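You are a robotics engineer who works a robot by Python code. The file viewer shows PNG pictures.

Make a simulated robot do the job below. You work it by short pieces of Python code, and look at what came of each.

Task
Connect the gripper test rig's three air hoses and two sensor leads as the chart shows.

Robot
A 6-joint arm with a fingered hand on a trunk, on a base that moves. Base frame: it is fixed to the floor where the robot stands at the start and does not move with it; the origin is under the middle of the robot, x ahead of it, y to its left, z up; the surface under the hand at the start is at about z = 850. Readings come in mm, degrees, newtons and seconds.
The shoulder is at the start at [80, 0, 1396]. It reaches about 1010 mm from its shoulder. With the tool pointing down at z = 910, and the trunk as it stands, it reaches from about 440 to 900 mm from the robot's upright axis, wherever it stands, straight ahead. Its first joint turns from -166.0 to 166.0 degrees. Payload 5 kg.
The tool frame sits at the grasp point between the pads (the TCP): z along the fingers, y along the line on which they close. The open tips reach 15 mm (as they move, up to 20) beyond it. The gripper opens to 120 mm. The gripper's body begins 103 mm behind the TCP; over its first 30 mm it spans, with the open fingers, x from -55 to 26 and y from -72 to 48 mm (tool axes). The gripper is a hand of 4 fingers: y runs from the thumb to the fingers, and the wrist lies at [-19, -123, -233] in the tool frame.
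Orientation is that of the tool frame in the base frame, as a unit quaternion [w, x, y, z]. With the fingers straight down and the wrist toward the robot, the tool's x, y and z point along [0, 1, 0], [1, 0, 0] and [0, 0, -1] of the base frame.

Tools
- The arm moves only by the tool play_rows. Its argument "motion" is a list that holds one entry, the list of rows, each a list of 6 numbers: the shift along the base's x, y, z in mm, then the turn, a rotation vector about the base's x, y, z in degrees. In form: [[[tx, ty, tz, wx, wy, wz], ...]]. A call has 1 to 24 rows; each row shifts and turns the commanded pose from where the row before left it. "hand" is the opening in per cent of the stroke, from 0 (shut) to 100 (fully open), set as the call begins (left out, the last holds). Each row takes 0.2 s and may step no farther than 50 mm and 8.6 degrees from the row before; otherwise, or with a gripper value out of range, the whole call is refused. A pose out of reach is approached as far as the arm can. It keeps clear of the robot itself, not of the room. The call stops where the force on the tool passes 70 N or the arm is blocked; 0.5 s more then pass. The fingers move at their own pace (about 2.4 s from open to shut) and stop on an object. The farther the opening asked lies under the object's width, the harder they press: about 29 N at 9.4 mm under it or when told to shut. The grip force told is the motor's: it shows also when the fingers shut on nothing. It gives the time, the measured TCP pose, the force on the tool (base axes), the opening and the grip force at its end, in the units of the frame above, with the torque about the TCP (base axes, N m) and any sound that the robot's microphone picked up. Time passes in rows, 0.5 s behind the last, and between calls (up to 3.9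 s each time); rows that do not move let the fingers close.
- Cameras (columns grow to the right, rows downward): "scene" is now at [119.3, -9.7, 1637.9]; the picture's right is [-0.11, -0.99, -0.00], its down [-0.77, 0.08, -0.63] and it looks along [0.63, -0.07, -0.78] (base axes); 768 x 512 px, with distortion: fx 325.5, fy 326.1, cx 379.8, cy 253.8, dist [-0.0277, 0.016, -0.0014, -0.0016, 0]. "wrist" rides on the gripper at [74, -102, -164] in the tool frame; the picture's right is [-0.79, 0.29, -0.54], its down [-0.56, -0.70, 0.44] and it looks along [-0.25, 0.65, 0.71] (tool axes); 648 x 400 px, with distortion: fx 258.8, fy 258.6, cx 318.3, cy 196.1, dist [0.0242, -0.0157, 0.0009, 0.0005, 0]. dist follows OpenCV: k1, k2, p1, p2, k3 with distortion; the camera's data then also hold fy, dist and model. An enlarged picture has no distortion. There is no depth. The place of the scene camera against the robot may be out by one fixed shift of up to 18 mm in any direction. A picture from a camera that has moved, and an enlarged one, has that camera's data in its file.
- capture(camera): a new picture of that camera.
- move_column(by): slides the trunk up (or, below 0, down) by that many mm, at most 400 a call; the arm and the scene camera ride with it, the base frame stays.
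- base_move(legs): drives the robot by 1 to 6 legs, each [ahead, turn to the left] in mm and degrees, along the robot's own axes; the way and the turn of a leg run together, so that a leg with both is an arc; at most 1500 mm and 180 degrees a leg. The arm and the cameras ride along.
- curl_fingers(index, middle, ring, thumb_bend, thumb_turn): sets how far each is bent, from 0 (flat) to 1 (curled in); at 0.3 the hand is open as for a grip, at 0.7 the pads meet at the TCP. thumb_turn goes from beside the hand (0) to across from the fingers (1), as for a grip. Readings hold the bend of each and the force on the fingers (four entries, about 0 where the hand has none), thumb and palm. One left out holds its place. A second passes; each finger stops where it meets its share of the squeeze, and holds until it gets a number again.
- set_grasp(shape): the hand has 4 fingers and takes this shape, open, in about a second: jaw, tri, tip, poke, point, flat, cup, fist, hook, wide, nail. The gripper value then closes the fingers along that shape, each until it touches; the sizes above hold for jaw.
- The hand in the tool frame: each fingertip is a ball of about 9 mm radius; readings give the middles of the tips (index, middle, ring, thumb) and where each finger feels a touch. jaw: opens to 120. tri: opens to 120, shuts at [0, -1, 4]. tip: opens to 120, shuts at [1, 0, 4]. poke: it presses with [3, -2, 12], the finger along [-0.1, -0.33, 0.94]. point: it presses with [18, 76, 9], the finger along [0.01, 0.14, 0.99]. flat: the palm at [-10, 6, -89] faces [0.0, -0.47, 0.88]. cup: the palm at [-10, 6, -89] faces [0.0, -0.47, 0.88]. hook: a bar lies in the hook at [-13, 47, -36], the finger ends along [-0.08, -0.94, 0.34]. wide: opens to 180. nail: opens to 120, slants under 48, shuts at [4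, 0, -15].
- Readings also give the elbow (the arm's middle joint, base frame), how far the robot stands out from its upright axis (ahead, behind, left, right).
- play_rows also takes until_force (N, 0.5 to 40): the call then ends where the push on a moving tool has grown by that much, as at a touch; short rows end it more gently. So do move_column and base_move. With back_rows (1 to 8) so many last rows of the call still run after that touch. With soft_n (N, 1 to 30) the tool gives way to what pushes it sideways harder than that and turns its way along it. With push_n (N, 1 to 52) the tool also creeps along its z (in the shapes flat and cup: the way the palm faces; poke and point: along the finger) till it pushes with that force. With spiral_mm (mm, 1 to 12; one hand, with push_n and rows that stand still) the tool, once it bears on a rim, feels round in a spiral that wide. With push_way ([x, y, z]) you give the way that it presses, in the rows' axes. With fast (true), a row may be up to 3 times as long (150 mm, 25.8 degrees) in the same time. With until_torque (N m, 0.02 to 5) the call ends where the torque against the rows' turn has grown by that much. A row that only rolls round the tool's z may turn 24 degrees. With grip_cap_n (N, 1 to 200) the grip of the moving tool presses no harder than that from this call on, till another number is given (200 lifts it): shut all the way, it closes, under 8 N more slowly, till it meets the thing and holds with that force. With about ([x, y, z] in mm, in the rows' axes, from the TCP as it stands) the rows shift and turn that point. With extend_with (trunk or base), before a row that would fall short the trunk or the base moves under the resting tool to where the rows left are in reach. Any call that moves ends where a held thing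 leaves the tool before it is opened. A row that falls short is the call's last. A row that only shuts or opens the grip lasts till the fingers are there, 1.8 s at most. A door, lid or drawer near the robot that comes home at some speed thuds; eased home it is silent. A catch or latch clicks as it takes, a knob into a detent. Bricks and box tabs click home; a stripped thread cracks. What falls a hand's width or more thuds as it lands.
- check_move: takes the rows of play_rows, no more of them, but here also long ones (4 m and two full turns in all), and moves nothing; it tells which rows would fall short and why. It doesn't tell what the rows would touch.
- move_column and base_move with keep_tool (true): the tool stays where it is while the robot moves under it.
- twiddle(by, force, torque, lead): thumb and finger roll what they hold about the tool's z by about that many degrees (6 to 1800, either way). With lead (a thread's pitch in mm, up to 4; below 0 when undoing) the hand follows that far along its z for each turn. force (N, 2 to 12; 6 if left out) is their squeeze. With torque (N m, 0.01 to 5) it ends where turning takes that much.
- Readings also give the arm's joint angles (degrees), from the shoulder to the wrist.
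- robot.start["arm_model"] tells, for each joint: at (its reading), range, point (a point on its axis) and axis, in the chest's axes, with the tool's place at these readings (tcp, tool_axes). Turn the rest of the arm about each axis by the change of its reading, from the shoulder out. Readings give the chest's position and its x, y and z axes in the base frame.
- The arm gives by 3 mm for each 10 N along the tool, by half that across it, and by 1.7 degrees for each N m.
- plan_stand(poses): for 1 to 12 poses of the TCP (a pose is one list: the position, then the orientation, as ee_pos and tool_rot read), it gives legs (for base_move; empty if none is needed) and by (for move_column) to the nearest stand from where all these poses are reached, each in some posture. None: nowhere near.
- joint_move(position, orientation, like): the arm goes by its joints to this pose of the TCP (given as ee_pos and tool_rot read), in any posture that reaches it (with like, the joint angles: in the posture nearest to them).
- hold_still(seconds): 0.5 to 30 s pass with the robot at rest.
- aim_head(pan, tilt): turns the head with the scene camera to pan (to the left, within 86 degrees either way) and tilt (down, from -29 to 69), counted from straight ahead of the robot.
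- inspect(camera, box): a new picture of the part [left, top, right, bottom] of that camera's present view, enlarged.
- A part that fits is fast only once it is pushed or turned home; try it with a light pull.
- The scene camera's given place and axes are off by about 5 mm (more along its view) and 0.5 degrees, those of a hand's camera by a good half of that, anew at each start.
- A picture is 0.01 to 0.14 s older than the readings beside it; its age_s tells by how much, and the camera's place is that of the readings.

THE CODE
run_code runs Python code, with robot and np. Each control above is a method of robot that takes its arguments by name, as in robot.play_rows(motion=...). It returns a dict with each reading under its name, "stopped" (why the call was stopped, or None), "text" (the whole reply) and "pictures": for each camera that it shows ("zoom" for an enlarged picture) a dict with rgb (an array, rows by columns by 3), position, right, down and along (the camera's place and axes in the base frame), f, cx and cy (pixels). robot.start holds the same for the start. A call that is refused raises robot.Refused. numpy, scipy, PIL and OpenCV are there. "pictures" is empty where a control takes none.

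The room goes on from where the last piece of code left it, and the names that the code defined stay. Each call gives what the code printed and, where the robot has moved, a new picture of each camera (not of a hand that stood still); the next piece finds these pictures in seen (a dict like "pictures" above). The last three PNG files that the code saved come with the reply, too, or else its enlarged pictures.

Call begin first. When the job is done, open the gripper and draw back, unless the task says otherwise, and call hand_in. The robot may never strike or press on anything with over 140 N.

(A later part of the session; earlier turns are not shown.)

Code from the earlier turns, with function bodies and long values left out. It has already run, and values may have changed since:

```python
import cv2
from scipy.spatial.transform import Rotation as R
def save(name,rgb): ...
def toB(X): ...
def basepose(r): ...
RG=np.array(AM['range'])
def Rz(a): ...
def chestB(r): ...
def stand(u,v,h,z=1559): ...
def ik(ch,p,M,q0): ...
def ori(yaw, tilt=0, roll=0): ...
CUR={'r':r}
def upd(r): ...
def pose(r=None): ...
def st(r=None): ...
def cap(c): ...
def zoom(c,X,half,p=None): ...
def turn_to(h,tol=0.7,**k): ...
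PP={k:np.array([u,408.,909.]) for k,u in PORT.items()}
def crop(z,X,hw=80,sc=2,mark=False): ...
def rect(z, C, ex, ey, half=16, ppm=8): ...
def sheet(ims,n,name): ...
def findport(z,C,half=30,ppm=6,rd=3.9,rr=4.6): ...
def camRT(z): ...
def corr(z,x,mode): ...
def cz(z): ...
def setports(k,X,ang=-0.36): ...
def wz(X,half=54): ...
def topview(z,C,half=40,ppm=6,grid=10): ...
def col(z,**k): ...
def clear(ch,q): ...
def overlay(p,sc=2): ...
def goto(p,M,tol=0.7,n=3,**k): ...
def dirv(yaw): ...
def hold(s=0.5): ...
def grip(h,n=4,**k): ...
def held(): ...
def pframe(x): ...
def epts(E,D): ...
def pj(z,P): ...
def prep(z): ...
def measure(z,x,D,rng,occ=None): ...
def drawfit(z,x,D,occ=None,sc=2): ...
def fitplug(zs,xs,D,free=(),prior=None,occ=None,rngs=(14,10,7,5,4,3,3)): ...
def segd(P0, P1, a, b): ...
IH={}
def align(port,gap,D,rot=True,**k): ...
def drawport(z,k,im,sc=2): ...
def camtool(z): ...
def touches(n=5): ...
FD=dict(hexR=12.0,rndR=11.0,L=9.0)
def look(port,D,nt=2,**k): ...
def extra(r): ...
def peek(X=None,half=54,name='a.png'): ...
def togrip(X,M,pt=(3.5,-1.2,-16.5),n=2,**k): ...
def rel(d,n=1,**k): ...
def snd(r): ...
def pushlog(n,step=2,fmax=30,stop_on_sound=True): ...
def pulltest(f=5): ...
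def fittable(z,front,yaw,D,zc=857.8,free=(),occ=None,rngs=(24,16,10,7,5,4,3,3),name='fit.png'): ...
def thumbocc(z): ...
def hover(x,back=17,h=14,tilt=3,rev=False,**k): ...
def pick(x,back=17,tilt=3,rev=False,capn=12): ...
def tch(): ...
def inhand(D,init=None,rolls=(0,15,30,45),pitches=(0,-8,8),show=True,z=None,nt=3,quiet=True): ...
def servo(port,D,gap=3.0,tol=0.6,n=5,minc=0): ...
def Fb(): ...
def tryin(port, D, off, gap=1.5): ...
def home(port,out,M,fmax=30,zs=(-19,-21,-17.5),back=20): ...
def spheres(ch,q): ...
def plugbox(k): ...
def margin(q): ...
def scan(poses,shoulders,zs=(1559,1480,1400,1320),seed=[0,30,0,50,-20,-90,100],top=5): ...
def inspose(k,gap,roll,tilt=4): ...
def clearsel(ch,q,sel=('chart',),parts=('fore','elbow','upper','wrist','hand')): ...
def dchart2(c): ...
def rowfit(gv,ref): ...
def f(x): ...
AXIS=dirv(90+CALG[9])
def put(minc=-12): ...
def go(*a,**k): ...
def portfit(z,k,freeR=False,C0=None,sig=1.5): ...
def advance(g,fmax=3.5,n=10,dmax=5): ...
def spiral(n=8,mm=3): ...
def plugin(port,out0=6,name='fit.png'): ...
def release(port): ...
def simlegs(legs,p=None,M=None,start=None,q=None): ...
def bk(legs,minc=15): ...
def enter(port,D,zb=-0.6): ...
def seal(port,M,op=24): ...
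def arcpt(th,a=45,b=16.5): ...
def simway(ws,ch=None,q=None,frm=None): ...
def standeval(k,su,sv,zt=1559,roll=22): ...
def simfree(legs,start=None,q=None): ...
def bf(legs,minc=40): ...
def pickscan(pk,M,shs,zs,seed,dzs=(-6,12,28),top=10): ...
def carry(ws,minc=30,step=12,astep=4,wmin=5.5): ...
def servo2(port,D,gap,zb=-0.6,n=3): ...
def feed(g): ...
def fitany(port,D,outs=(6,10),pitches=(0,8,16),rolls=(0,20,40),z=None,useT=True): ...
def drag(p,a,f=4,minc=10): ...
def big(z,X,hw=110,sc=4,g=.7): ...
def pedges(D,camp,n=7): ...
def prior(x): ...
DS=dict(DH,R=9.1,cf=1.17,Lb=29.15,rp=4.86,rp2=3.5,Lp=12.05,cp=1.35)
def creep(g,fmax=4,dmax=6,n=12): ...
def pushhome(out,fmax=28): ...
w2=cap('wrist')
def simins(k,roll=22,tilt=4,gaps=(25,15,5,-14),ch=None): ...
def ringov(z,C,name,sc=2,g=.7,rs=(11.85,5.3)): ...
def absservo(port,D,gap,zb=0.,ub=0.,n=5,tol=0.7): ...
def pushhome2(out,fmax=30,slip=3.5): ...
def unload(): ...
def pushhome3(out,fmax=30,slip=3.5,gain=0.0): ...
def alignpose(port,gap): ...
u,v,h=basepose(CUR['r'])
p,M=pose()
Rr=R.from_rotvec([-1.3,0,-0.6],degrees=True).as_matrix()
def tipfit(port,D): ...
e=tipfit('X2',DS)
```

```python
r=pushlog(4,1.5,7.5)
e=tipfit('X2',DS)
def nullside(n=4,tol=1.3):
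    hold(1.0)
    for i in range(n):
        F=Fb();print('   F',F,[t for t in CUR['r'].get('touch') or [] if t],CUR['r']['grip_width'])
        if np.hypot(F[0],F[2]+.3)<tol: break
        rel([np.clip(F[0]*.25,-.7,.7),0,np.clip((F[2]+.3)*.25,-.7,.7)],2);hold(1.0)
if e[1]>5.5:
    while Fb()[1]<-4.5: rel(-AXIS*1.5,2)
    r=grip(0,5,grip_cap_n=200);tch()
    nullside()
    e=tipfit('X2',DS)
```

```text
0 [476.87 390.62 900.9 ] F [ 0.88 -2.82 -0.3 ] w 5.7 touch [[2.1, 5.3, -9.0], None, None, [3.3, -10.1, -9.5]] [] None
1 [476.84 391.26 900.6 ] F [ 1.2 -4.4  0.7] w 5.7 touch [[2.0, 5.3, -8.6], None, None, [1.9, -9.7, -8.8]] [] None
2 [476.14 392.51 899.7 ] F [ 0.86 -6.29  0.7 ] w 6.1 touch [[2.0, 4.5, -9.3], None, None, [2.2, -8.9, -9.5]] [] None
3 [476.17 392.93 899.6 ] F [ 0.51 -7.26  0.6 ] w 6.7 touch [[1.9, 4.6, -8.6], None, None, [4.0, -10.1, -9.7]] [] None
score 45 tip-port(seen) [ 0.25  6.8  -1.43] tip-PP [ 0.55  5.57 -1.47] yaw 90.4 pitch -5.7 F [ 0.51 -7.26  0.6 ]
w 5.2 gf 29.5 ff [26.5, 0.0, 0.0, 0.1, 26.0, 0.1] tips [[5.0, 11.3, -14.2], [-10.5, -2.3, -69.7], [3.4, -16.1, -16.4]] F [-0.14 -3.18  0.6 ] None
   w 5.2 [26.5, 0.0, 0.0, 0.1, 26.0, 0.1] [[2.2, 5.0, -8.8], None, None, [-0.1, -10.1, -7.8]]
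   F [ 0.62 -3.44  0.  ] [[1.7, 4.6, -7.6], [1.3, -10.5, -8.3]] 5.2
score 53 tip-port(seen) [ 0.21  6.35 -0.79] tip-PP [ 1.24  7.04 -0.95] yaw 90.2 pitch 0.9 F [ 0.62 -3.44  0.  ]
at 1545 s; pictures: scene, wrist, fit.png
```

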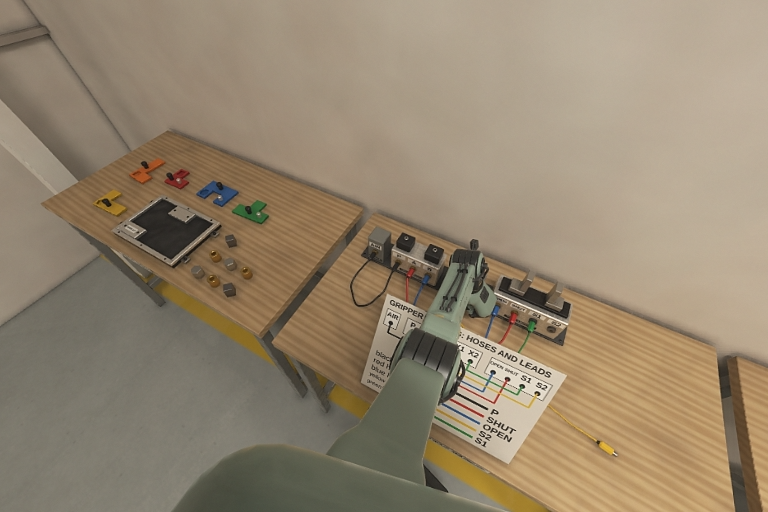

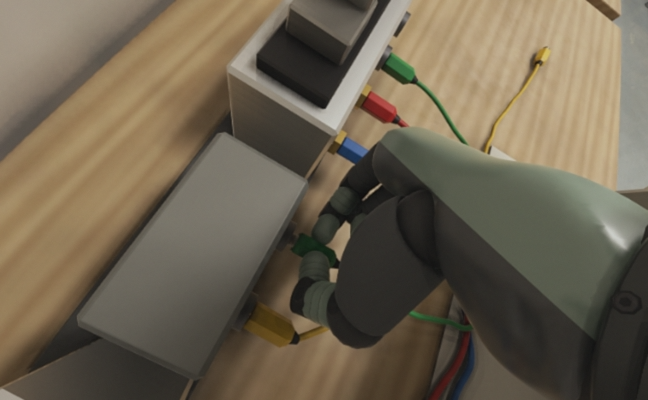

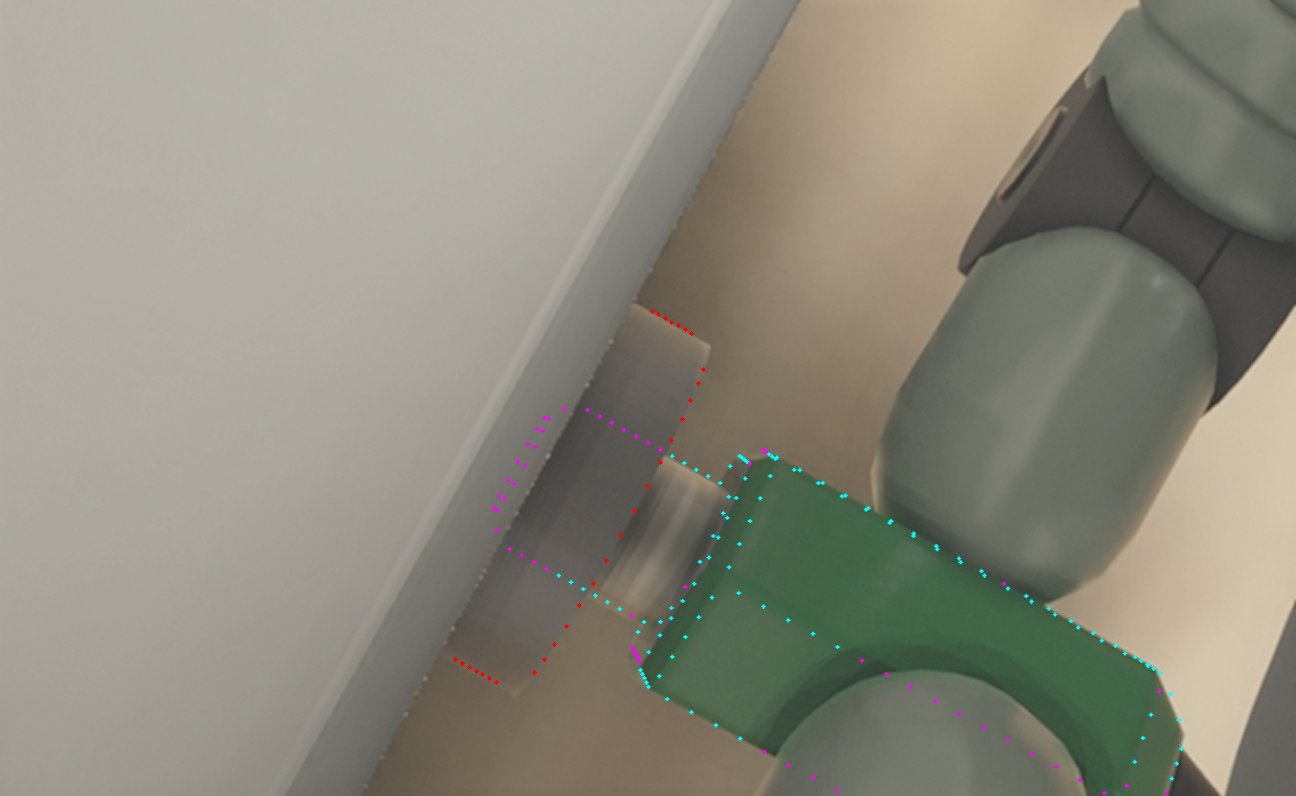

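```python
s=pushhome3(5.2,slip=4.0,gain=0.15)
if s: pulltest(4.5)
peek(PP['X2']-AXIS*20)
```

```text
0 adv 0.1 F [ 0.62 -4.51  1.1 ] w 4.8 J4 35.3 [[1.9, 4.9, -9.0], [0.9, -10.4, -8.6]] [] None
1 adv 1.3 F [  0.27 -10.93   1.4 ] w 4.8 J4 33.9 [[2.0, 4.9, -8.0], [2.0, -10.0, -8.7]] [] None
2 adv 1.9 F [ -0.99 -12.83   3.9 ] w 4.8 J4 32.7 [[1.8, 4.9, -10.0], [3.0, -9.8, -7.8]] [] None
3 adv 3.4 F [ -0.27 -15.79   2.6 ] w 4.7 J4 31.3 [[1.6, 5.3, -9.1], [1.5, -10.2, -9.2]] [] None
4 adv 3.5 F [  0.19 -17.38   2.6 ] w 4.7 J4 31.0 [[1.9, 5.1, -9.5], [1.3, -9.7, -9.3]] [] None
5 adv 6.4 F [  1.36 -12.63   0.4 ] w 4.4 J4 29.1 [[2.3, 4.5, -9.3], [0.7, -10.3, -8.9]] ['heard: snap'] None
0 [476.12 400.73 899.6 ] F [  0.69 -17.34   2.5 ] w 4.3 touch [[1.6, 4.9, -9.2], None, None, [-1.4, -9.0, -9.2]] [] None
  pull [476.2 400.8 899.6] [ -0.14 -14.87   3.  ] [] None
  pull [476.25 401.64 900.7 ] [-0.18 -5.87 -0.2 ] [] None
  pull [476.25 401.64 900.7 ] [-0.41 -4.08  0.3 ] [] None
  pull [476.3  401.29 900.9 ] [-0.19  0.37  0.6 ] [] None
  pull [476.29 400.08 900.6 ] [-0.82  4.73 -0.4 ] [] None
at 1554 s; pictures: scene, wrist, a.png
```

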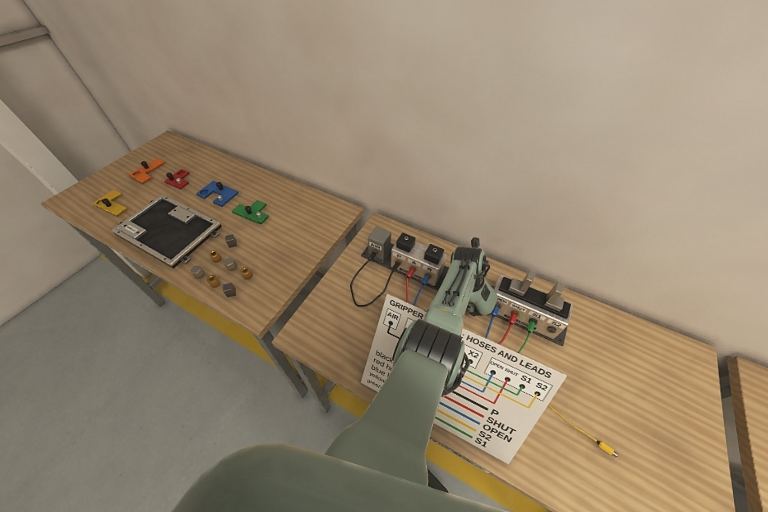

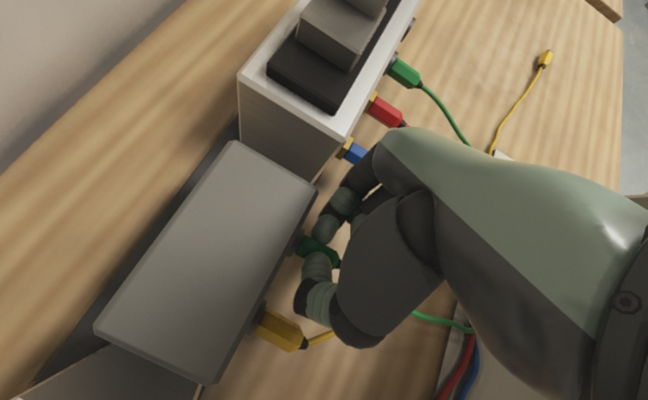

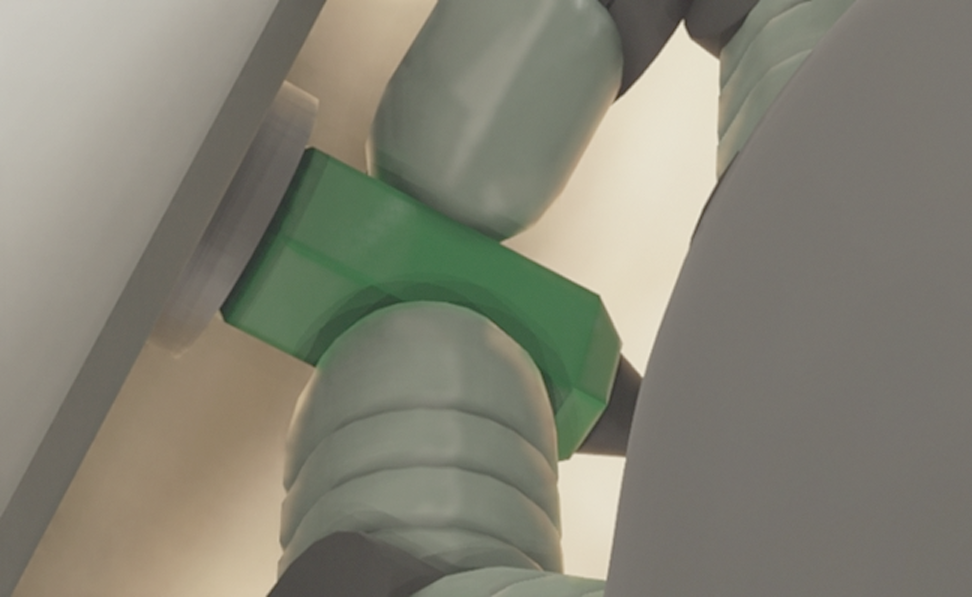

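```python
r=grip(17,6);p,M=pose()
go(d=-M[:,2]*22,step=6,minc=-5);go(d=[0,-12,38],step=10,minc=-3);plugbox('X2')
r=grip(26,3)
go(p=[480,340,1035],M=ori(100,10,20),minc=12)
peek(PP['X2']-AXIS*15,54,'a.png')
go(p=[600,330,1180],M=ori(150,10,5),minc=20)
go(p=[720,360,1200],M=ori(195,0,0),minc=20)
w2=cap('wrist');save('c.png',cv2.resize(w2['rgb'],None,fx=2,fy=2,interpolation=cv2.INTER_CUBIC))
s=zoom('scene',np.array([900,200,858.]),64);save('b.png',topview(s,np.array([900,200,858.]),90,4,20))
```

```text
w 21.1 gf 0.1 ff [0.0, 0.0, 0.0, 0.0, 0.1, 0.0] tips [[4.7, 20.3, -14.4], [-11.4, -4.1, -54.9], [2.7, -20.2, -17.0]] F [ 0.23 -0.87  0.1 ] None
clr (0, 'finger', 'plugOPEN') p [484.05 397.44 921.3 ] ytr [91.78 10.39 21.25] F [-0.04  0.5  -0.3 ] w 21.1 gf 0.0 q [102.  40.   0.  41. -17. -73.  99.] base [ 557.1 -263.7  193.9] cz 1556.9 stop None
clr (17, 'finger', 'grip') p [482.92 382.49 958.8 ] ytr [91.78 10.39 21.25] F [-0.46 -0.54  0.  ] w 21.1 gf 0.0 q [102.  35.   0.  57. -16. -83.  96.] base [ 557.1 -263.6  193.9] cz 1556.8 stop None
w 30.5 gf 0.0 ff [0.0, 0.1, 0.0, 0.0, 0.1, 0.1] tips [[2.7, 25.2, -14.0], [-11.4, -4.1, -54.9], [2.4, -25.7, -16.8]] F [-0.17 -0.41 -0.7 ] None
clr (38, 'finger', 'grip') p [ 481.9  341.6 1033.5] ytr [99.84 10.34 19.7 ] F [-0.01 -0.14  0.1 ] w 30.5 gf 0.1 q [102.  28.   0.  81. -16. -98.  84.] base [ 557.1 -263.7  193.9] cz 1556.8 stop None
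clr (85, 'finger', 'jaws') p [ 602.07  329.58 1183.5 ] ytr [150.38   9.72   5.37] F [ 0.72  0.24 -0.6 ] w 30.5 gf 0.0 q [118.  29.   0. 103.  -1. -99.  19.] base [ 557.1 -263.6  193.9] cz 1557.0 stop None
clr (131, 'finger', 'chart') p [ 655.82  343.94 1191.  ] ytr [170.51   5.83   1.62] F [0.44 0.25 1.5 ] w 30.5 gf 0.0 q [126.  34.   0.  96.  12. -95.  -6.] base [ 557.1 -263.6  193.9] cz 1557.1 stop None
    ['wrist_torque: [0.0, -0.02, 0.01]', 'finger forces: [0.0, 0.0, 0.0, 0.0, 0.1, 0.0]', "out of reach, approached as far as the arm can: row 4 (row 4: the arm would meet the robot's body; short by 5.0 mm and 2.0 degrees)"]
Traceback (most recent call last):
  File "code203", line 7, in <module>
    go(p=[720,360,1200],M=ori(195,0,0),minc=20)
    ~~^^^^^^^^^^^^^^^^^^^^^^^^^^^^^^^^^^^^^^^^^
  File "code77", line 7, in go
    extra(r);raise RuntimeError('fell short')
             ^^^^^^^^^^^^^^^^^^^^^^^^^^^^^^^^
RuntimeError: fell short
at 1564 s; pictures: scene, wrist, a.png
```

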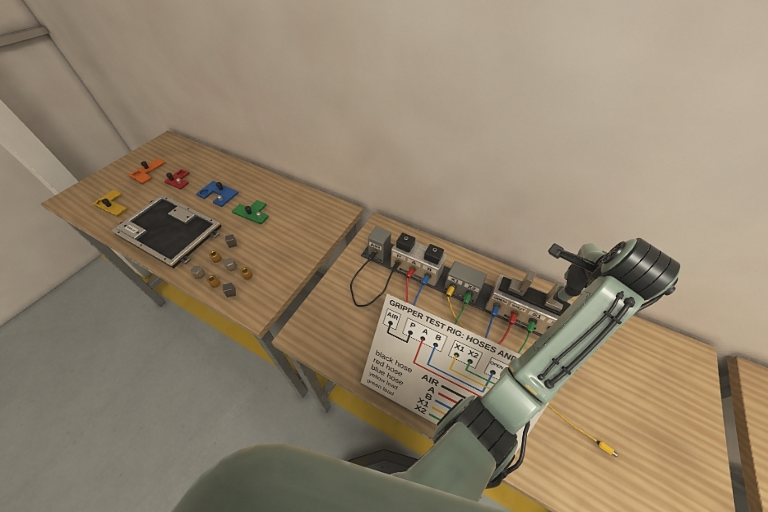

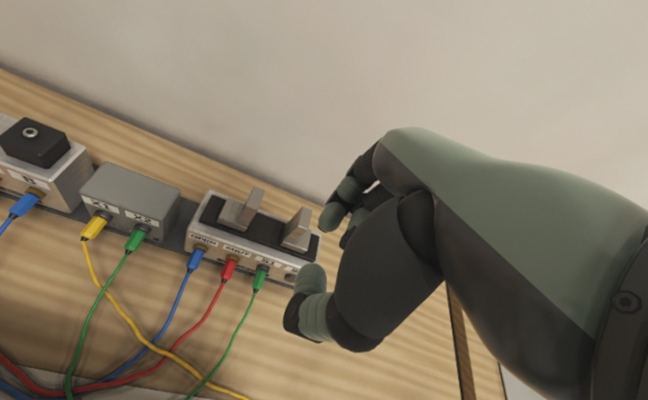

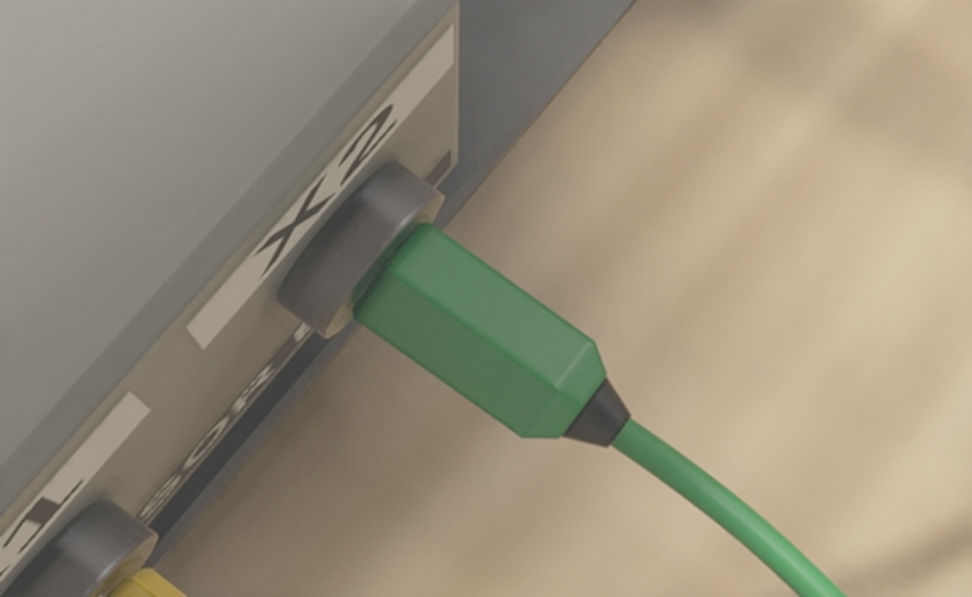

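```python
go(p=[600,335,1230],M=ori(165,20,0),minc=20)
upd(robot.aim_head(pan=-85,tilt=52))
s=zoom('scene',np.array([900,200,858.]),64);save('b.png',topview(s,np.array([900,200,858.]),90,4,20))
M=ori(345,4,0);pk=np.array([908,200,858.])-M@np.array([3.5,-1,-15.5])
def pickscan(pk,M,shs,zs,seed,dzs=(-6,12,28),top=10):
    out=[]
    for su,sv in shs:
        for zt in zs:
            ch=stand(su,sv-80,90,zt);q=np.array(seed,float);res=[]
            for dz in dzs:
                q,e=ik(ch,pk+[0,0,dz],M,q)
                if e>.5: break
                res.append((min(margin(q),(q[3]-15)/2),clearsel(ch,q),q.round().astype(int).tolist()))
            else: out.append((round(min(r[0] for r in res),1),su,sv,zt,min(r[1] for r in res),res[0][2],res[-1][2]))
    out.sort(key=lambda a:-a[0])
    for o in out[:top]: print(o)
pickscan(pk,M,[(a,b) for a in (520,560,600,640) for b in (-180,-140,-100,-60)],(1559,1520),[35,38,0,40,-10,-110,160],top=12)
```

```text
clr (144, 'finger', 'chart') p [ 598.99  334.32 1228.  ] ytr [165.04  19.98   0.22] F [-0.21  0.08 -0.2 ] w 30.5 gf 0.0 q [125.  31.   0. 104.  20. -98.  10.] base [ 557.1 -263.7  193.9] cz 1557.8 stop None
(7, 520, -60, 1559, -4, [45, 31, 0, 36, -21, -99, 154], [45, 28, 0, 49, -21, -108, 151])
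(6, 560, -100, 1559, 13, [39, 32, 0, 35, -17, -100, 160], [39, 28, 0, 48, -18, -109, 157])
(6, 600, -140, 1559, 34, [33, 36, 0, 28, -14, -99, 166], [33, 30, 0, 44, -15, -109, 163])
(3, 520, -100, 1520, -9, [42, 34, 0, 38, -19, -105, 155], [42, 31, 0, 50, -20, -112, 152])
(3, 560, -60, 1559, -7, [42, 25, 0, 48, -19, -105, 155], [42, 22, 0, 58, -20, -112, 153])
(2, 560, -140, 1520, 13, [36, 36, 0, 35, -16, -105, 161], [36, 33, 0, 47, -17, -113, 158])
(2, 600, -180, 1520, 36, [31, 40, 0, 27, -13, -102, 167], [31, 35, 0, 43, -14, -113, 164])
(2, 600, -100, 1559, 17, [35, 26, 0, 46, -16, -106, 161], [35, 23, 0, 56, -16, -113, 159])
(2, 640, -140, 1559, 40, [29, 29, 0, 41, -12, -105, 168], [29, 26, 0, 52, -13, -113, 166])
at 1566 s; pictures: scene, wrist, b.png
```

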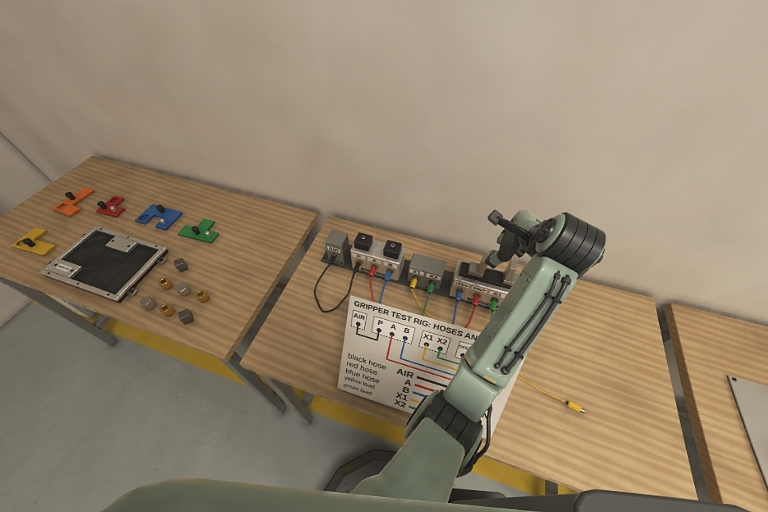

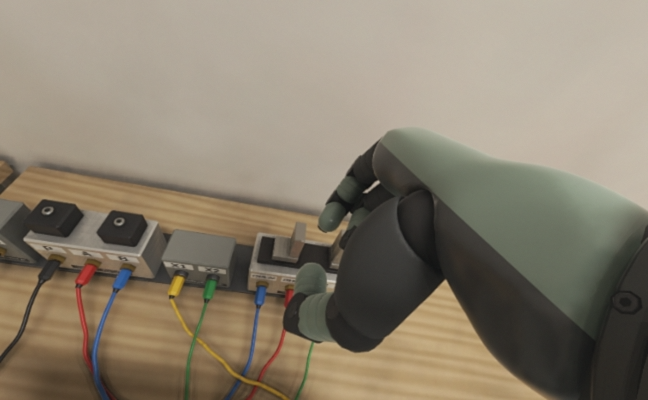

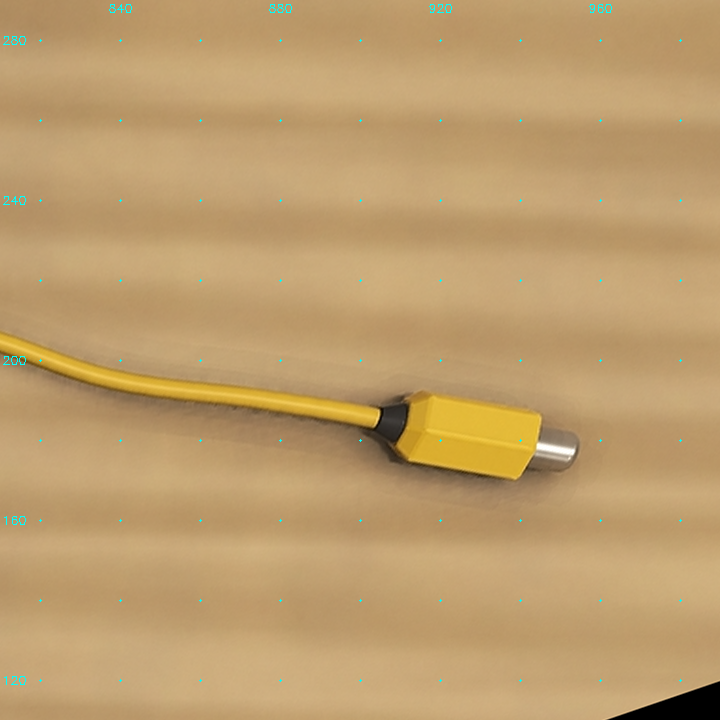

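```python
import inspect as _i
st()
```

```text
p [ 598.79  334.55 1227.9 ] ytr [165.2   19.82   0.24] F [-0.61 -0.67 -0.4 ] w 30.5 gf 0.0 q [125.  31.   0. 104.  20. -98.  10.] base [ 557.1 -263.6  193.9] cz 1557.8 stop None
at 1566 s; pictures: none, as the robot has not moved
```

```python
M=ori(351,4,0);pk=np.array([925,181,858.])-M@np.array([3.5,-1,-15.5]);print(pk)
shs=[(su,sv) for su in range(540,761,20) for sv in range(-260,-59,20)]
pickscan(pk,M,shs,[1500,1559],[35,38,0,40,-10,-110,160],dzs=(-6,12,28),top=20)
print(RG)
s=cap('scene');save('s.png',s['rgb'])
z=zoom('scene',[930,180,858],40);save('z.png',z['rgb'])
```

```text
[922.46 180.39 842.29]
(9, 540, -100, 1559, 14, [42, 32, 0, 35, -22, -97, 152], [42, 28, 0, 48, -23, -106, 148])
(8, 540, -80, 1559, 4, [43, 28, 0, 42, -23, -100, 149], [43, 25, 0, 53, -24, -107, 146])
(8, 560, -120, 1559, 23, [39, 33, 0, 33, -21, -98, 154], [39, 29, 0, 47, -21, -107, 151])
(np.float64(7.9), 580, -140, 1559, 34, [36, 34, 0, 31, -19, -97, 157], [36, 30, 0, 46, -20, -107, 154])
(7, 540, -60, 1559, -4, [45, 25, 0, 48, -24, -101, 147], [45, 22, 0, 58, -25, -108, 144])
(7, 560, -100, 1559, 14, [40, 29, 0, 41, -22, -100, 152], [40, 25, 0, 53, -22, -108, 149])
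(6, 560, -80, 1559, 7, [42, 25, 0, 47, -22, -102, 150], [42, 23, 0, 58, -23, -109, 147])
(6, 580, -120, 1559, 25, [37, 29, 0, 40, -20, -101, 155], [37, 26, 0, 52, -21, -109, 152])
(np.float64(6.0), 600, -160, 1559, 44, [33, 36, 0, 27, -17, -96, 160], [33, 31, 0, 44, -18, -107, 157])
(6, 600, -140, 1559, 36, [34, 31, 0, 38, -18, -101, 158], [34, 27, 0, 50, -19, -109, 155])
(6, 620, -160, 1559, 47, [32, 32, 0, 34, -17, -100, 161], [32, 28, 0, 48, -17, -109, 158])
(6, 640, -180, 1559, 58, [29, 35, 0, 30, -15, -99, 164], [29, 30, 0, 45, -16, -109, 161])
(5, 560, -60, 1559, -1, [43, 22, 0, 52, -23, -104, 147], [43, 20, 0, 62, -24, -110, 144])
(5, 580, -100, 1559, 17, [39, 26, 0, 46, -21, -103, 153], [39, 23, 0, 57, -22, -110, 150])
(4, 580, -80, 1559, 10, [40, 22, 0, 52, -22, -105, 150], [40, 20, 0, 61, -23, -111, 148])
(4, 600, -120, 1559, 28, [36, 26, 0, 45, -19, -104, 156], [36, 24, 0, 56, -20, -111, 153])
(4, 620, -140, 1559, 40, [33, 28, 0, 43, -17, -104, 159], [33, 25, 0, 54, -18, -111, 156])
(4, 640, -160, 1559, 51, [30, 29, 0, 40, -16, -103, 162], [30, 26, 0, 52, -17, -111, 159])
(4, 660, -180, 1559, 61, [27, 32, 0, 36, -14, -102, 165], [27, 28, 0, 49, -15, -111, 162])
(4, 680, -200, 1559, 72, [24, 35, 0, 30, -12, -100, 168], [24, 30, 0, 45, -13, -110, 166])
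[[-164.  164.]
 [ -13.  124.]
 [   0.    0.]
 [   2.  147.]
 [-164.  164.]
 [-115.  115.]
 [-172.  172.]]
at 1566 s; pictures: s.png, z.png
```

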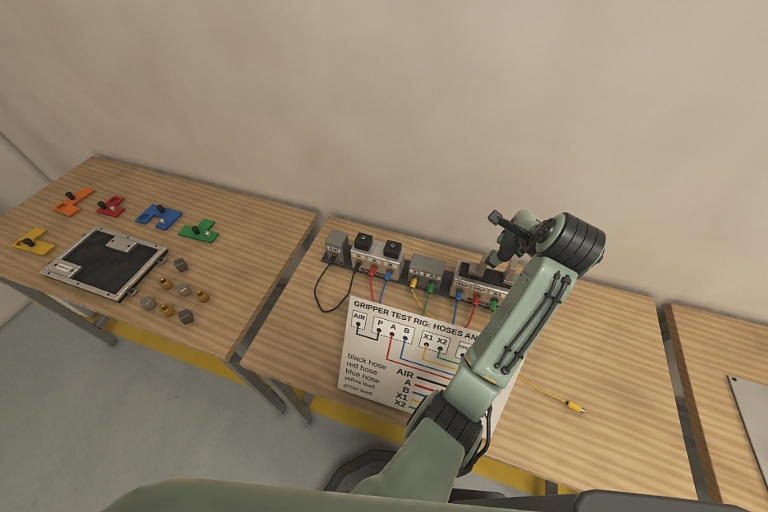

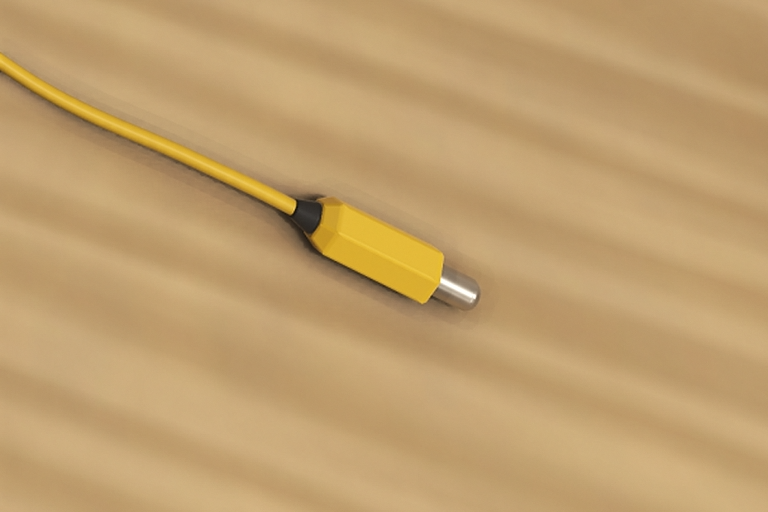

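```python
s=simlegs([[0,-134],[45,0]]);print(s)
ch=stand(*s['end'],1558)
ws=[((750,300,1200),(130,10,0)),((880,260,1120),(90,4,0)),((922,200,1000),(40,4,0)),((922,180,920),(10,4,0)),((922,180,880),(-9,4,0)),((922,180,860),(-9,4,0))]
ROOT=np.array([424,378,911.])
_=simway(ws,ch=ch,q=s['q'])
```

```text
{'end': array([ 580., -225.,   60.]), 'clear': (109, 'fore', 'chart'), 'ikerr': 0.0, 'leg': 573, 'margin': 7, 'q': array([ -23.,   14.,    0.,  134.,   11., -108.,   22.])}
(750, 300, 1200) (130, 10, 0) (113, 'fore', 'chart') 0.0 4 [ -17.   11.    0.  135.  -16. -110.   31.] hose 443
(880, 260, 1120) (90, 4, 0) (97, 'fore', 'chart') 0.0 4 [ -10.   11.    0.  118.  -35. -108.   54.] hose 515
(922, 200, 1000) (40, 4, 0) (38, 'fore', 'chart') 0.8 5 [  -5.   13.    0.   93.  -39. -115.  102.] hose 536
(922, 180, 920) (10, 4, 0) (25, 'fore', 'chart') 7.6 6 [  -1.   19.    0.   71.  -28. -115.  136.] hose 536
(922, 180, 880) (-9, 4, 0) (32, 'fore', 'chart') 3.1 5 [   2.   27.    0.   53.  -18. -112.  157.] hose 537
(922, 180, 860) (-9, 4, 0) (45, 'fore', 'chart') 0.0 6 [   2.   28.    0.   47.  -17. -108.  158.] hose 538
at 1566 s; pictures: none, as the robot has not moved
```

```python
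for t,rl in [(15,0),(4,-10),(15,-10),(25,0)]:
    print('--',t,rl)
    ws=[((750,300,1200),(130,15,0)),((880,260,1120),(90,15,0)),((940,200,1000),(40,t,rl)),((940,180,920),(10,t,rl)),((925,180,880),(-9,(t+4)/2,rl/2)),((922,180,860),(-9,4,0))]
    _=simway(ws,ch=ch,q=s['q'])
```

```text
-- 15 0
(750, 300, 1200) (130, 15, 0) (115, 'fore', 'chart') 0.0 3 [ -15.    9.    0.  136.  -10. -107.   33.] hose 443
(880, 260, 1120) (90, 15, 0) (100, 'finger', 'chart') 0.0 4 [ -8.   5.   0. 124. -29. -99.  60.] hose 515
(940, 200, 1000) (40, 15, 0) (37, 'fore', 'chart') 0.0 5 [  -6.    9.    0.   97.  -41. -107.  108.] hose 553
(940, 180, 920) (10, 15, 0) (13, 'fore', 'chart') 0.0 6 [  -3.   17.    0.   73.  -34. -111.  142.] hose 553
(925, 180, 880) (-9, 9.5, 0.0) (17, 'fore', 'chart') 0.0 5 [  -0.   26.    0.   54.  -21. -111.  160.] hose 540
(922, 180, 860) (-9, 4, 0) (45, 'fore', 'chart') 0.0 7 [   2.   28.    0.   47.  -17. -108.  158.] hose 538
-- 4 -10
(750, 300, 1200) (130, 15, 0) (115, 'fore', 'chart') 0.0 3 [ -15.    9.    0.  136.  -10. -107.   33.] hose 443
(880, 260, 1120) (90, 15, 0) (100, 'finger', 'chart') 0.0 4 [ -8.   5.   0. 124. -29. -99.  60.] hose 515
(940, 200, 1000) (40, 4, -10) (20, 'fore', 'chart') 0.0 6 [  -7.   17.    0.   85.  -48. -114.  103.] hose 553
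(940, 180, 920) (10, 4, -10) (13, 'fore', 'chart') 9.8 6 [  -2.   28.    0.   53.  -33. -115.  138.] hose 553
(925, 180, 880) (-9, 4.0, -5.0) (33, 'fore', 'chart') 1.2 5 [   1.   32.    0.   41.  -19. -111.  158.] hose 540
(922, 180, 860) (-9, 4, 0) (45, 'fore', 'chart') 0.0 5 [   2.   28.    0.   47.  -17. -108.  158.] hose 538
-- 15 -10
(750, 300, 1200) (130, 15, 0) (115, 'fore', 'chart') 0.0 3 [ -15.    9.    0.  136.  -10. -107.   33.] hose 443
(880, 260, 1120) (90, 15, 0) (100, 'finger', 'chart') 0.0 4 [ -8.   5.   0. 124. -29. -99.  60.] hose 515
(940, 200, 1000) (40, 15, -10) (10, 'fore', 'chart') 0.0 6 [ -10.   11.    0.   91.  -50. -108.  110.] hose 553
(940, 180, 920) (10, 15, -10) (-7, 'fore', 'chart') 0.0 7 [  -6.   23.    0.   60.  -39. -113.  144.] hose 553
(925, 180, 880) (-9, 9.5, -5.0) (7, 'fore', 'chart') 0.0 5 [  -1.   31.    0.   43.  -22. -111.  162.] hose 540
(922, 180, 860) (-9, 4, 0) (39, 'fore', 'chart') 0.0 2 [   2.   28.    0.   47.  -17. -108.  158.] hose 538
-- 25 0
(750, 300, 1200) (130, 15, 0) (115, 'fore', 'chart') 0.0 3 [ -15.    9.    0.  136.  -10. -107.   33.] hose 443
(880, 260, 1120) (90, 15, 0) (100, 'finger', 'chart') 0.0 4 [ -8.   5.   0. 124. -29. -99.  60.] hose 515
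(940, 200, 1000) (40, 25, 0) (27, 'fore', 'chart') 0.0 6 [  -8.    4.    0.  101.  -44. -100.  117.] hose 553
(940, 180, 920) (10, 25, 0) (-12, 'fore', 'chart') 0.0 6 [  -7.   14.    0.   74.  -40. -107.  150.] hose 553
(925, 180, 880) (-9, 14.5, 0.0) (-5, 'fore', 'chart') 0.0 6 [  -2.   25.    0.   54.  -24. -110.  164.] hose 540
(922, 180, 860) (-9, 4, 0) (32, 'fore', 'chart') 0.0 4 [   2.   28.    0.   47.  -17. -108.  158.] hose 538
at 1566 s; pictures: none, as the robot has not moved
```

```python
for legs in ([[0,-134],[45,0]],[[0,-154],[60,0]],[[0,-164],[70,0]]):
    s=simlegs(legs);print(legs,s);ch=stand(*s['end'],1558);print('shoulder',s['end'][:2]+80*dirv(s['end'][2])[:2])
    ws=[((750,300,1200),(130,15,0)),((900,250,1120),(90,15,0)),((930,200,980),(90,10,10)),((925,185,900),(70,4,10)),((922,180,875),(40,4,5)),((922,180,870),(10,4,0)),((922,180,865),(-9,4,0)),((922,180,840),(-9,4,0))]
    _=simway(ws,ch=ch,q=s['q'])
```

```text
[[0, -134], [45, 0]] {'end': array([ 580., -225.,   60.]), 'clear': (109, 'fore', 'chart'), 'ikerr': 0.0, 'leg': 573, 'margin': 7, 'q': array([ -23.,   14.,    0.,  134.,   11., -108.,   22.])}
shoulder [ 620.   -155.72]
(750, 300, 1200) (130, 15, 0) (115, 'fore', 'chart') 0.0 3 [ -15.    9.    0.  136.  -10. -107.   33.] hose 443
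(900, 250, 1120) (90, 15, 0) (102, 'finger', 'chart') 0.0 3 [ -4.   5.   0. 124. -27. -98.  58.] hose 535
(930, 200, 980) (90, 10, 10) (101, 'fore', 'chart') 0.0 3 [  8.   0.   0. 109. -16. -85.  54.] hose 541
(925, 185, 900) (70, 4, 10) (50, 'fore', 'chart') 0.0 6 [  3.   3.   0.  93. -26. -86.  78.] hose 537
(922, 180, 875) (40, 4, 5) (16, 'fore', 'chart') 0.0 6 [ -2.   9.   0.  79. -31. -97. 112.] hose 537
(922, 180, 870) (10, 4, 0) (15, 'fore', 'chart') 0.0 5 [  -1.   21.    0.   60.  -26. -108.  141.] hose 537
(922, 180, 865) (-9, 4, 0) (28, 'fore', 'chart') 0.0 4 [   2.   28.    0.   48.  -17. -109.  158.] hose 538
(922, 180, 840) (-9, 4, 0) (25, 'tip', 'table') 0.0 9 [   2.   30.    0.   39.  -17. -103.  160.] hose 541
[[0, -154], [60, 0]] {'end': array([ 603., -225.,   40.]), 'clear': (115, 'fore', 'chart'), 'ikerr': 0.0, 'leg': 573, 'margin': 9, 'q': array([ -51.,   16.,    0.,  131.,    6., -106.,   26.])}
shoulder [ 664.28 -173.58]
(750, 300, 1200) (130, 15, 0) (120, 'fore', 'chart') 0.0 3 [ -43.   10.    0.  135.  -16. -107.   38.] hose 443
(900, 250, 1120) (90, 15, 0) (102, 'finger', 'chart') 0.0 3 [ -32.    5.    0.  124.  -31. -101.   63.] hose 535
(930, 200, 980) (90, 10, 10) (103, 'wrist', 'chart') 0.0 3 [-20.  -1.   0. 110. -19. -87.  61.] hose 541
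(925, 185, 900) (70, 4, 10) (53, 'wrist', 'chart') 0.0 6 [-24.   2.   0.  94. -26. -89.  84.] hose 537
(922, 180, 875) (40, 4, 5) (27, 'fore', 'chart') 0.0 6 [ -28.    9.    0.   80.  -30. -100.  117.] hose 537
(922, 180, 870) (10, 4, 0) (27, 'fore', 'chart') 0.0 5 [ -27.   21.    0.   61.  -24. -110.  146.] hose 537
(922, 180, 865) (-9, 4, 0) (42, 'fore', 'chart') 0.0 4 [ -23.   26.    0.   50.  -15. -111.  163.] hose 538
(922, 180, 840) (-9, 4, 0) (25, 'tip', 'table') 0.0 9 [ -23.   29.    0.   42.  -14. -105.  164.] hose 541
[[0, -164], [70, 0]] {'end': array([ 618., -229.,   30.]), 'clear': (119, 'fore', 'chart'), 'ikerr': 0.0, 'leg': 573, 'margin': 9, 'q': array([ -64.,   17.,    0.,  129.,    4., -105.,   28.])}
shoulder [ 687.28 -189.  ]
(750, 300, 1200) (130, 15, 0) (124, 'finger', 'chart') 0.0 3 [ -57.   12.    0.  133.  -18. -107.   41.] hose 443
(900, 250, 1120) (90, 15, 0) (102, 'finger', 'chart') 0.0 3 [ -46.    6.    0.  123.  -33. -102.   66.] hose 535
(930, 200, 980) (90, 10, 10) (103, 'wrist', 'chart') 0.0 2 [-34.  -1.   0. 110. -20. -89.  65.] hose 541
(925, 185, 900) (70, 4, 10) (53, 'wrist', 'chart') 0.0 6 [-38.   2.   0.  93. -27. -91.  88.] hose 537
(922, 180, 875) (40, 4, 5) (34, 'fore', 'chart') 0.0 6 [ -42.   10.    0.   78.  -29. -102.  120.] hose 537
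(922, 180, 870) (10, 4, 0) (33, 'fore', 'chart') 0.0 5 [ -40.   22.    0.   59.  -22. -111.  149.] hose 537
(922, 180, 865) (-9, 4, 0) (50, 'tip', 'table') 0.0 4 [ -36.   27.    0.   49.  -13. -111.  166.] hose 538
(922, 180, 840) (-9, 4, 0) (25, 'tip', 'table') 0.0 9 [ -36.   30.    0.   40.  -12. -105.  167.] hose 541
at 1566 s; pictures: none, as the robot has not moved
```

```python
bk([[0,-80]]);bk([[0,-74]]);turn_to(40,keep_tool=True);print(basepose(CUR['r']))
bk([[60,0]])
upd(robot.aim_head(pan=10,tilt=52))
ws=[((750,300,1200),(130,15,0)),((900,250,1120),(90,15,0)),((930,200,980),(90,10,10))]
_=simway(ws)
```

```text
{'end': array([ 557., -264.,  114.]), 'clear': (122, 'fore', 'chart'), 'ikerr': 0.0, 'leg': 573, 'margin': 9, 'q': array([  44.,   20.,    0.,  124.,   20., -106.,   14.])}
p [ 610.42  333.56 1228.  ] ytr [163.81  19.94   0.02] F [0.29 0.12 0.4 ] w 30.5 gf 0.0 q [  44.   20.    0.  124.   20. -106.   14.] base [ 551.6 -264.3  112.7] cz 1557.8 stop None
{'end': array([ 552., -264.,   39.]), 'clear': (121, 'fore', 'chart'), 'ikerr': 0.0, 'leg': 568, 'margin': 9, 'q': array([ -43.,   20.,    0.,  124.,   11., -104.,   21.])}
p [ 598.87  334.61 1228.4 ] ytr [165.02  19.78   0.12] F [-1.19 -0.77 -0.1 ] w 30.5 gf 0.0 q [ -44.   20.    0.  124.   10. -104.   21.] base [ 554.1 -262.4   39.9] cz 1557.8 stop None
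(np.float64(554.1114316321922), np.float64(-262.37204754798546), 39.900000000000006)
{'end': array([ 600., -224.,   40.]), 'clear': (115, 'fore', 'chart'), 'ikerr': 0.0, 'leg': 581, 'margin': 9, 'q': array([ -50.,   16.,    0.,  132.,    6., -106.,   26.])}
p [ 600.85  334.62 1226.8 ] ytr [165.02  19.78   0.12] F [-0.24 -0.34  0.2 ] w 30.5 gf 0.2 q [ -50.   16.    0.  131.    6. -106.   26.] base [ 596.6 -226.1   40.2] cz 1557.5 stop None
(750, 300, 1200) (130, 15, 0) (121, 'fore', 'chart') 0.0 3 [ -42.   10.    0.  135.  -15. -107.   38.] hose 443
(900, 250, 1120) (90, 15, 0) (102, 'finger', 'chart') 0.0 3 [ -32.    5.    0.  124.  -31. -101.   63.] hose 535
(930, 200, 980) (90, 10, 10) (103, 'wrist', 'chart') 0.0 3 [-19.  -1.   0. 110. -19. -87.  61.] hose 541
at 1593 s; pictures: scene, wrist
```

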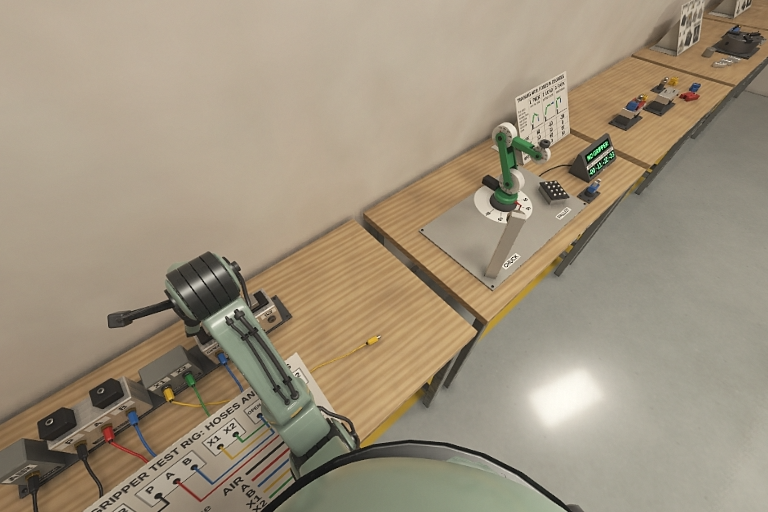

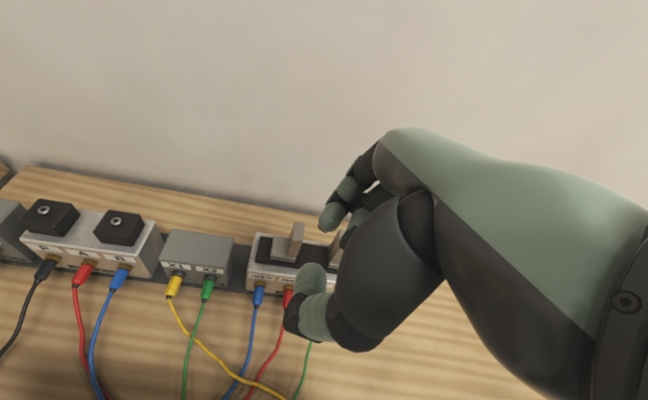

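```python
upd(robot.aim_head(pan=25,tilt=60))
ws=[((750,300,1200),(130,15,0)),((900,250,1120),(90,15,0)),((940,215,980),(85,10,5)),((930,190,905),(70,4,10))]
_=simway(ws)
for p,a in ws:
    go(p=p,M=ori(*a),minc=30,step=25)
z=peek(np.array([930,180,858.]),80)
```

```text
(750, 300, 1200) (130, 15, 0) (121, 'fore', 'chart') 0.0 3 [ -42.   10.    0.  135.  -15. -107.   38.] hose 443
(900, 250, 1120) (90, 15, 0) (102, 'finger', 'chart') 0.0 3 [ -32.    5.    0.  124.  -31. -101.   63.] hose 535
(940, 215, 980) (85, 10, 5) (83, 'wrist', 'chart') 0.0 3 [-23.   1.   0. 107. -26. -87.  69.] hose 546
(930, 190, 905) (70, 4, 10) (59, 'fore', 'chart') 0.0 4 [-23.   3.   0.  94. -26. -90.  83.] hose 540
clr (121, 'fore', 'chart') p [ 748.58  300.08 1201.6 ] ytr [130.23  15.03   0.05] F [ 0.73  0.38 -0.6 ] w 30.5 gf 0.0 q [ -43.   10.    0.  135.  -15. -108.   38.] base [ 596.4 -226.3   40.2] cz 1557.5 stop None
clr (102, 'finger', 'chart') p [ 901.04  250.26 1117.8 ] ytr [89.67 14.87 -0.01] F [0.38 0.33 0.2 ] w 30.5 gf 0.1 q [ -32.    5.    0.  124.  -31. -101.   63.] base [ 596.4 -226.3   40.2] cz 1557.5 stop None
clr (83, 'wrist', 'chart') p [938.62 216.45 980.  ] ytr [85.12  9.9   4.93] F [-0.87 -0.23  0.3 ] w 30.5 gf 0.0 q [-24.   1.   0. 107. -26. -86.  69.] base [ 596.4 -226.3   40.2] cz 1557.5 stop None
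clr (59, 'fore', 'chart') p [931.49 189.21 906.8 ] ytr [70.06  4.17 10.19] F [1.08 0.28 0.  ] w 30.5 gf 0.0 q [-23.   3.   0.  94. -26. -90.  83.] base [ 596.4 -226.3   40.2] cz 1557.5 stop None
at 1601 s; pictures: scene, wrist, a.png
```

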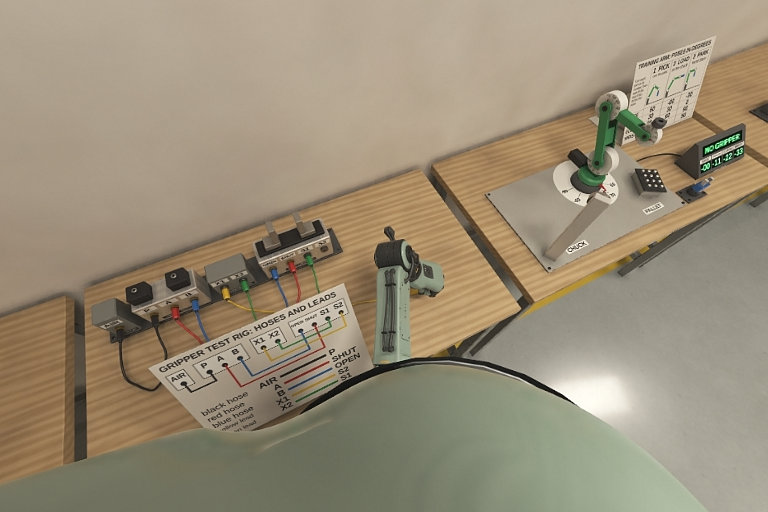

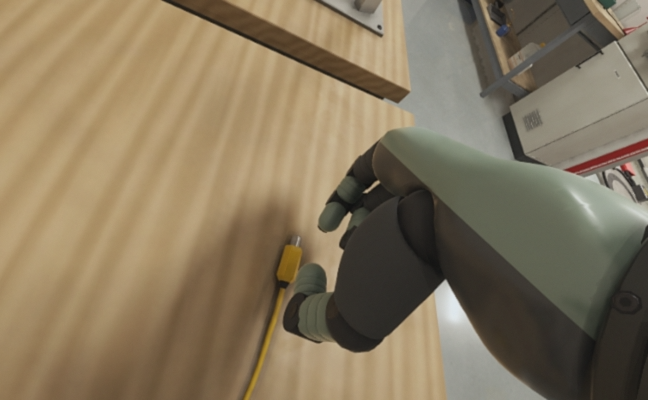

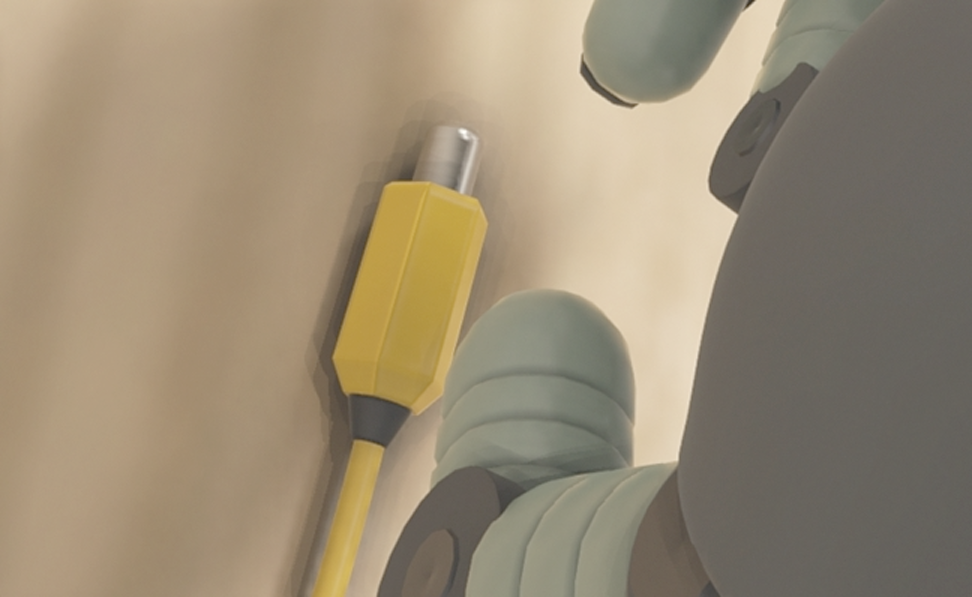

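```python
z=wz(np.array([930,180,858.]),54)
x,_=fittable(z,(942,178),351,DS,occ=thumbocc(z))
```

```text
table fit [944.85 179.53 857.81 347.47  -0.01  -6.57] score 23
at 1601 s; pictures: fit.png
```

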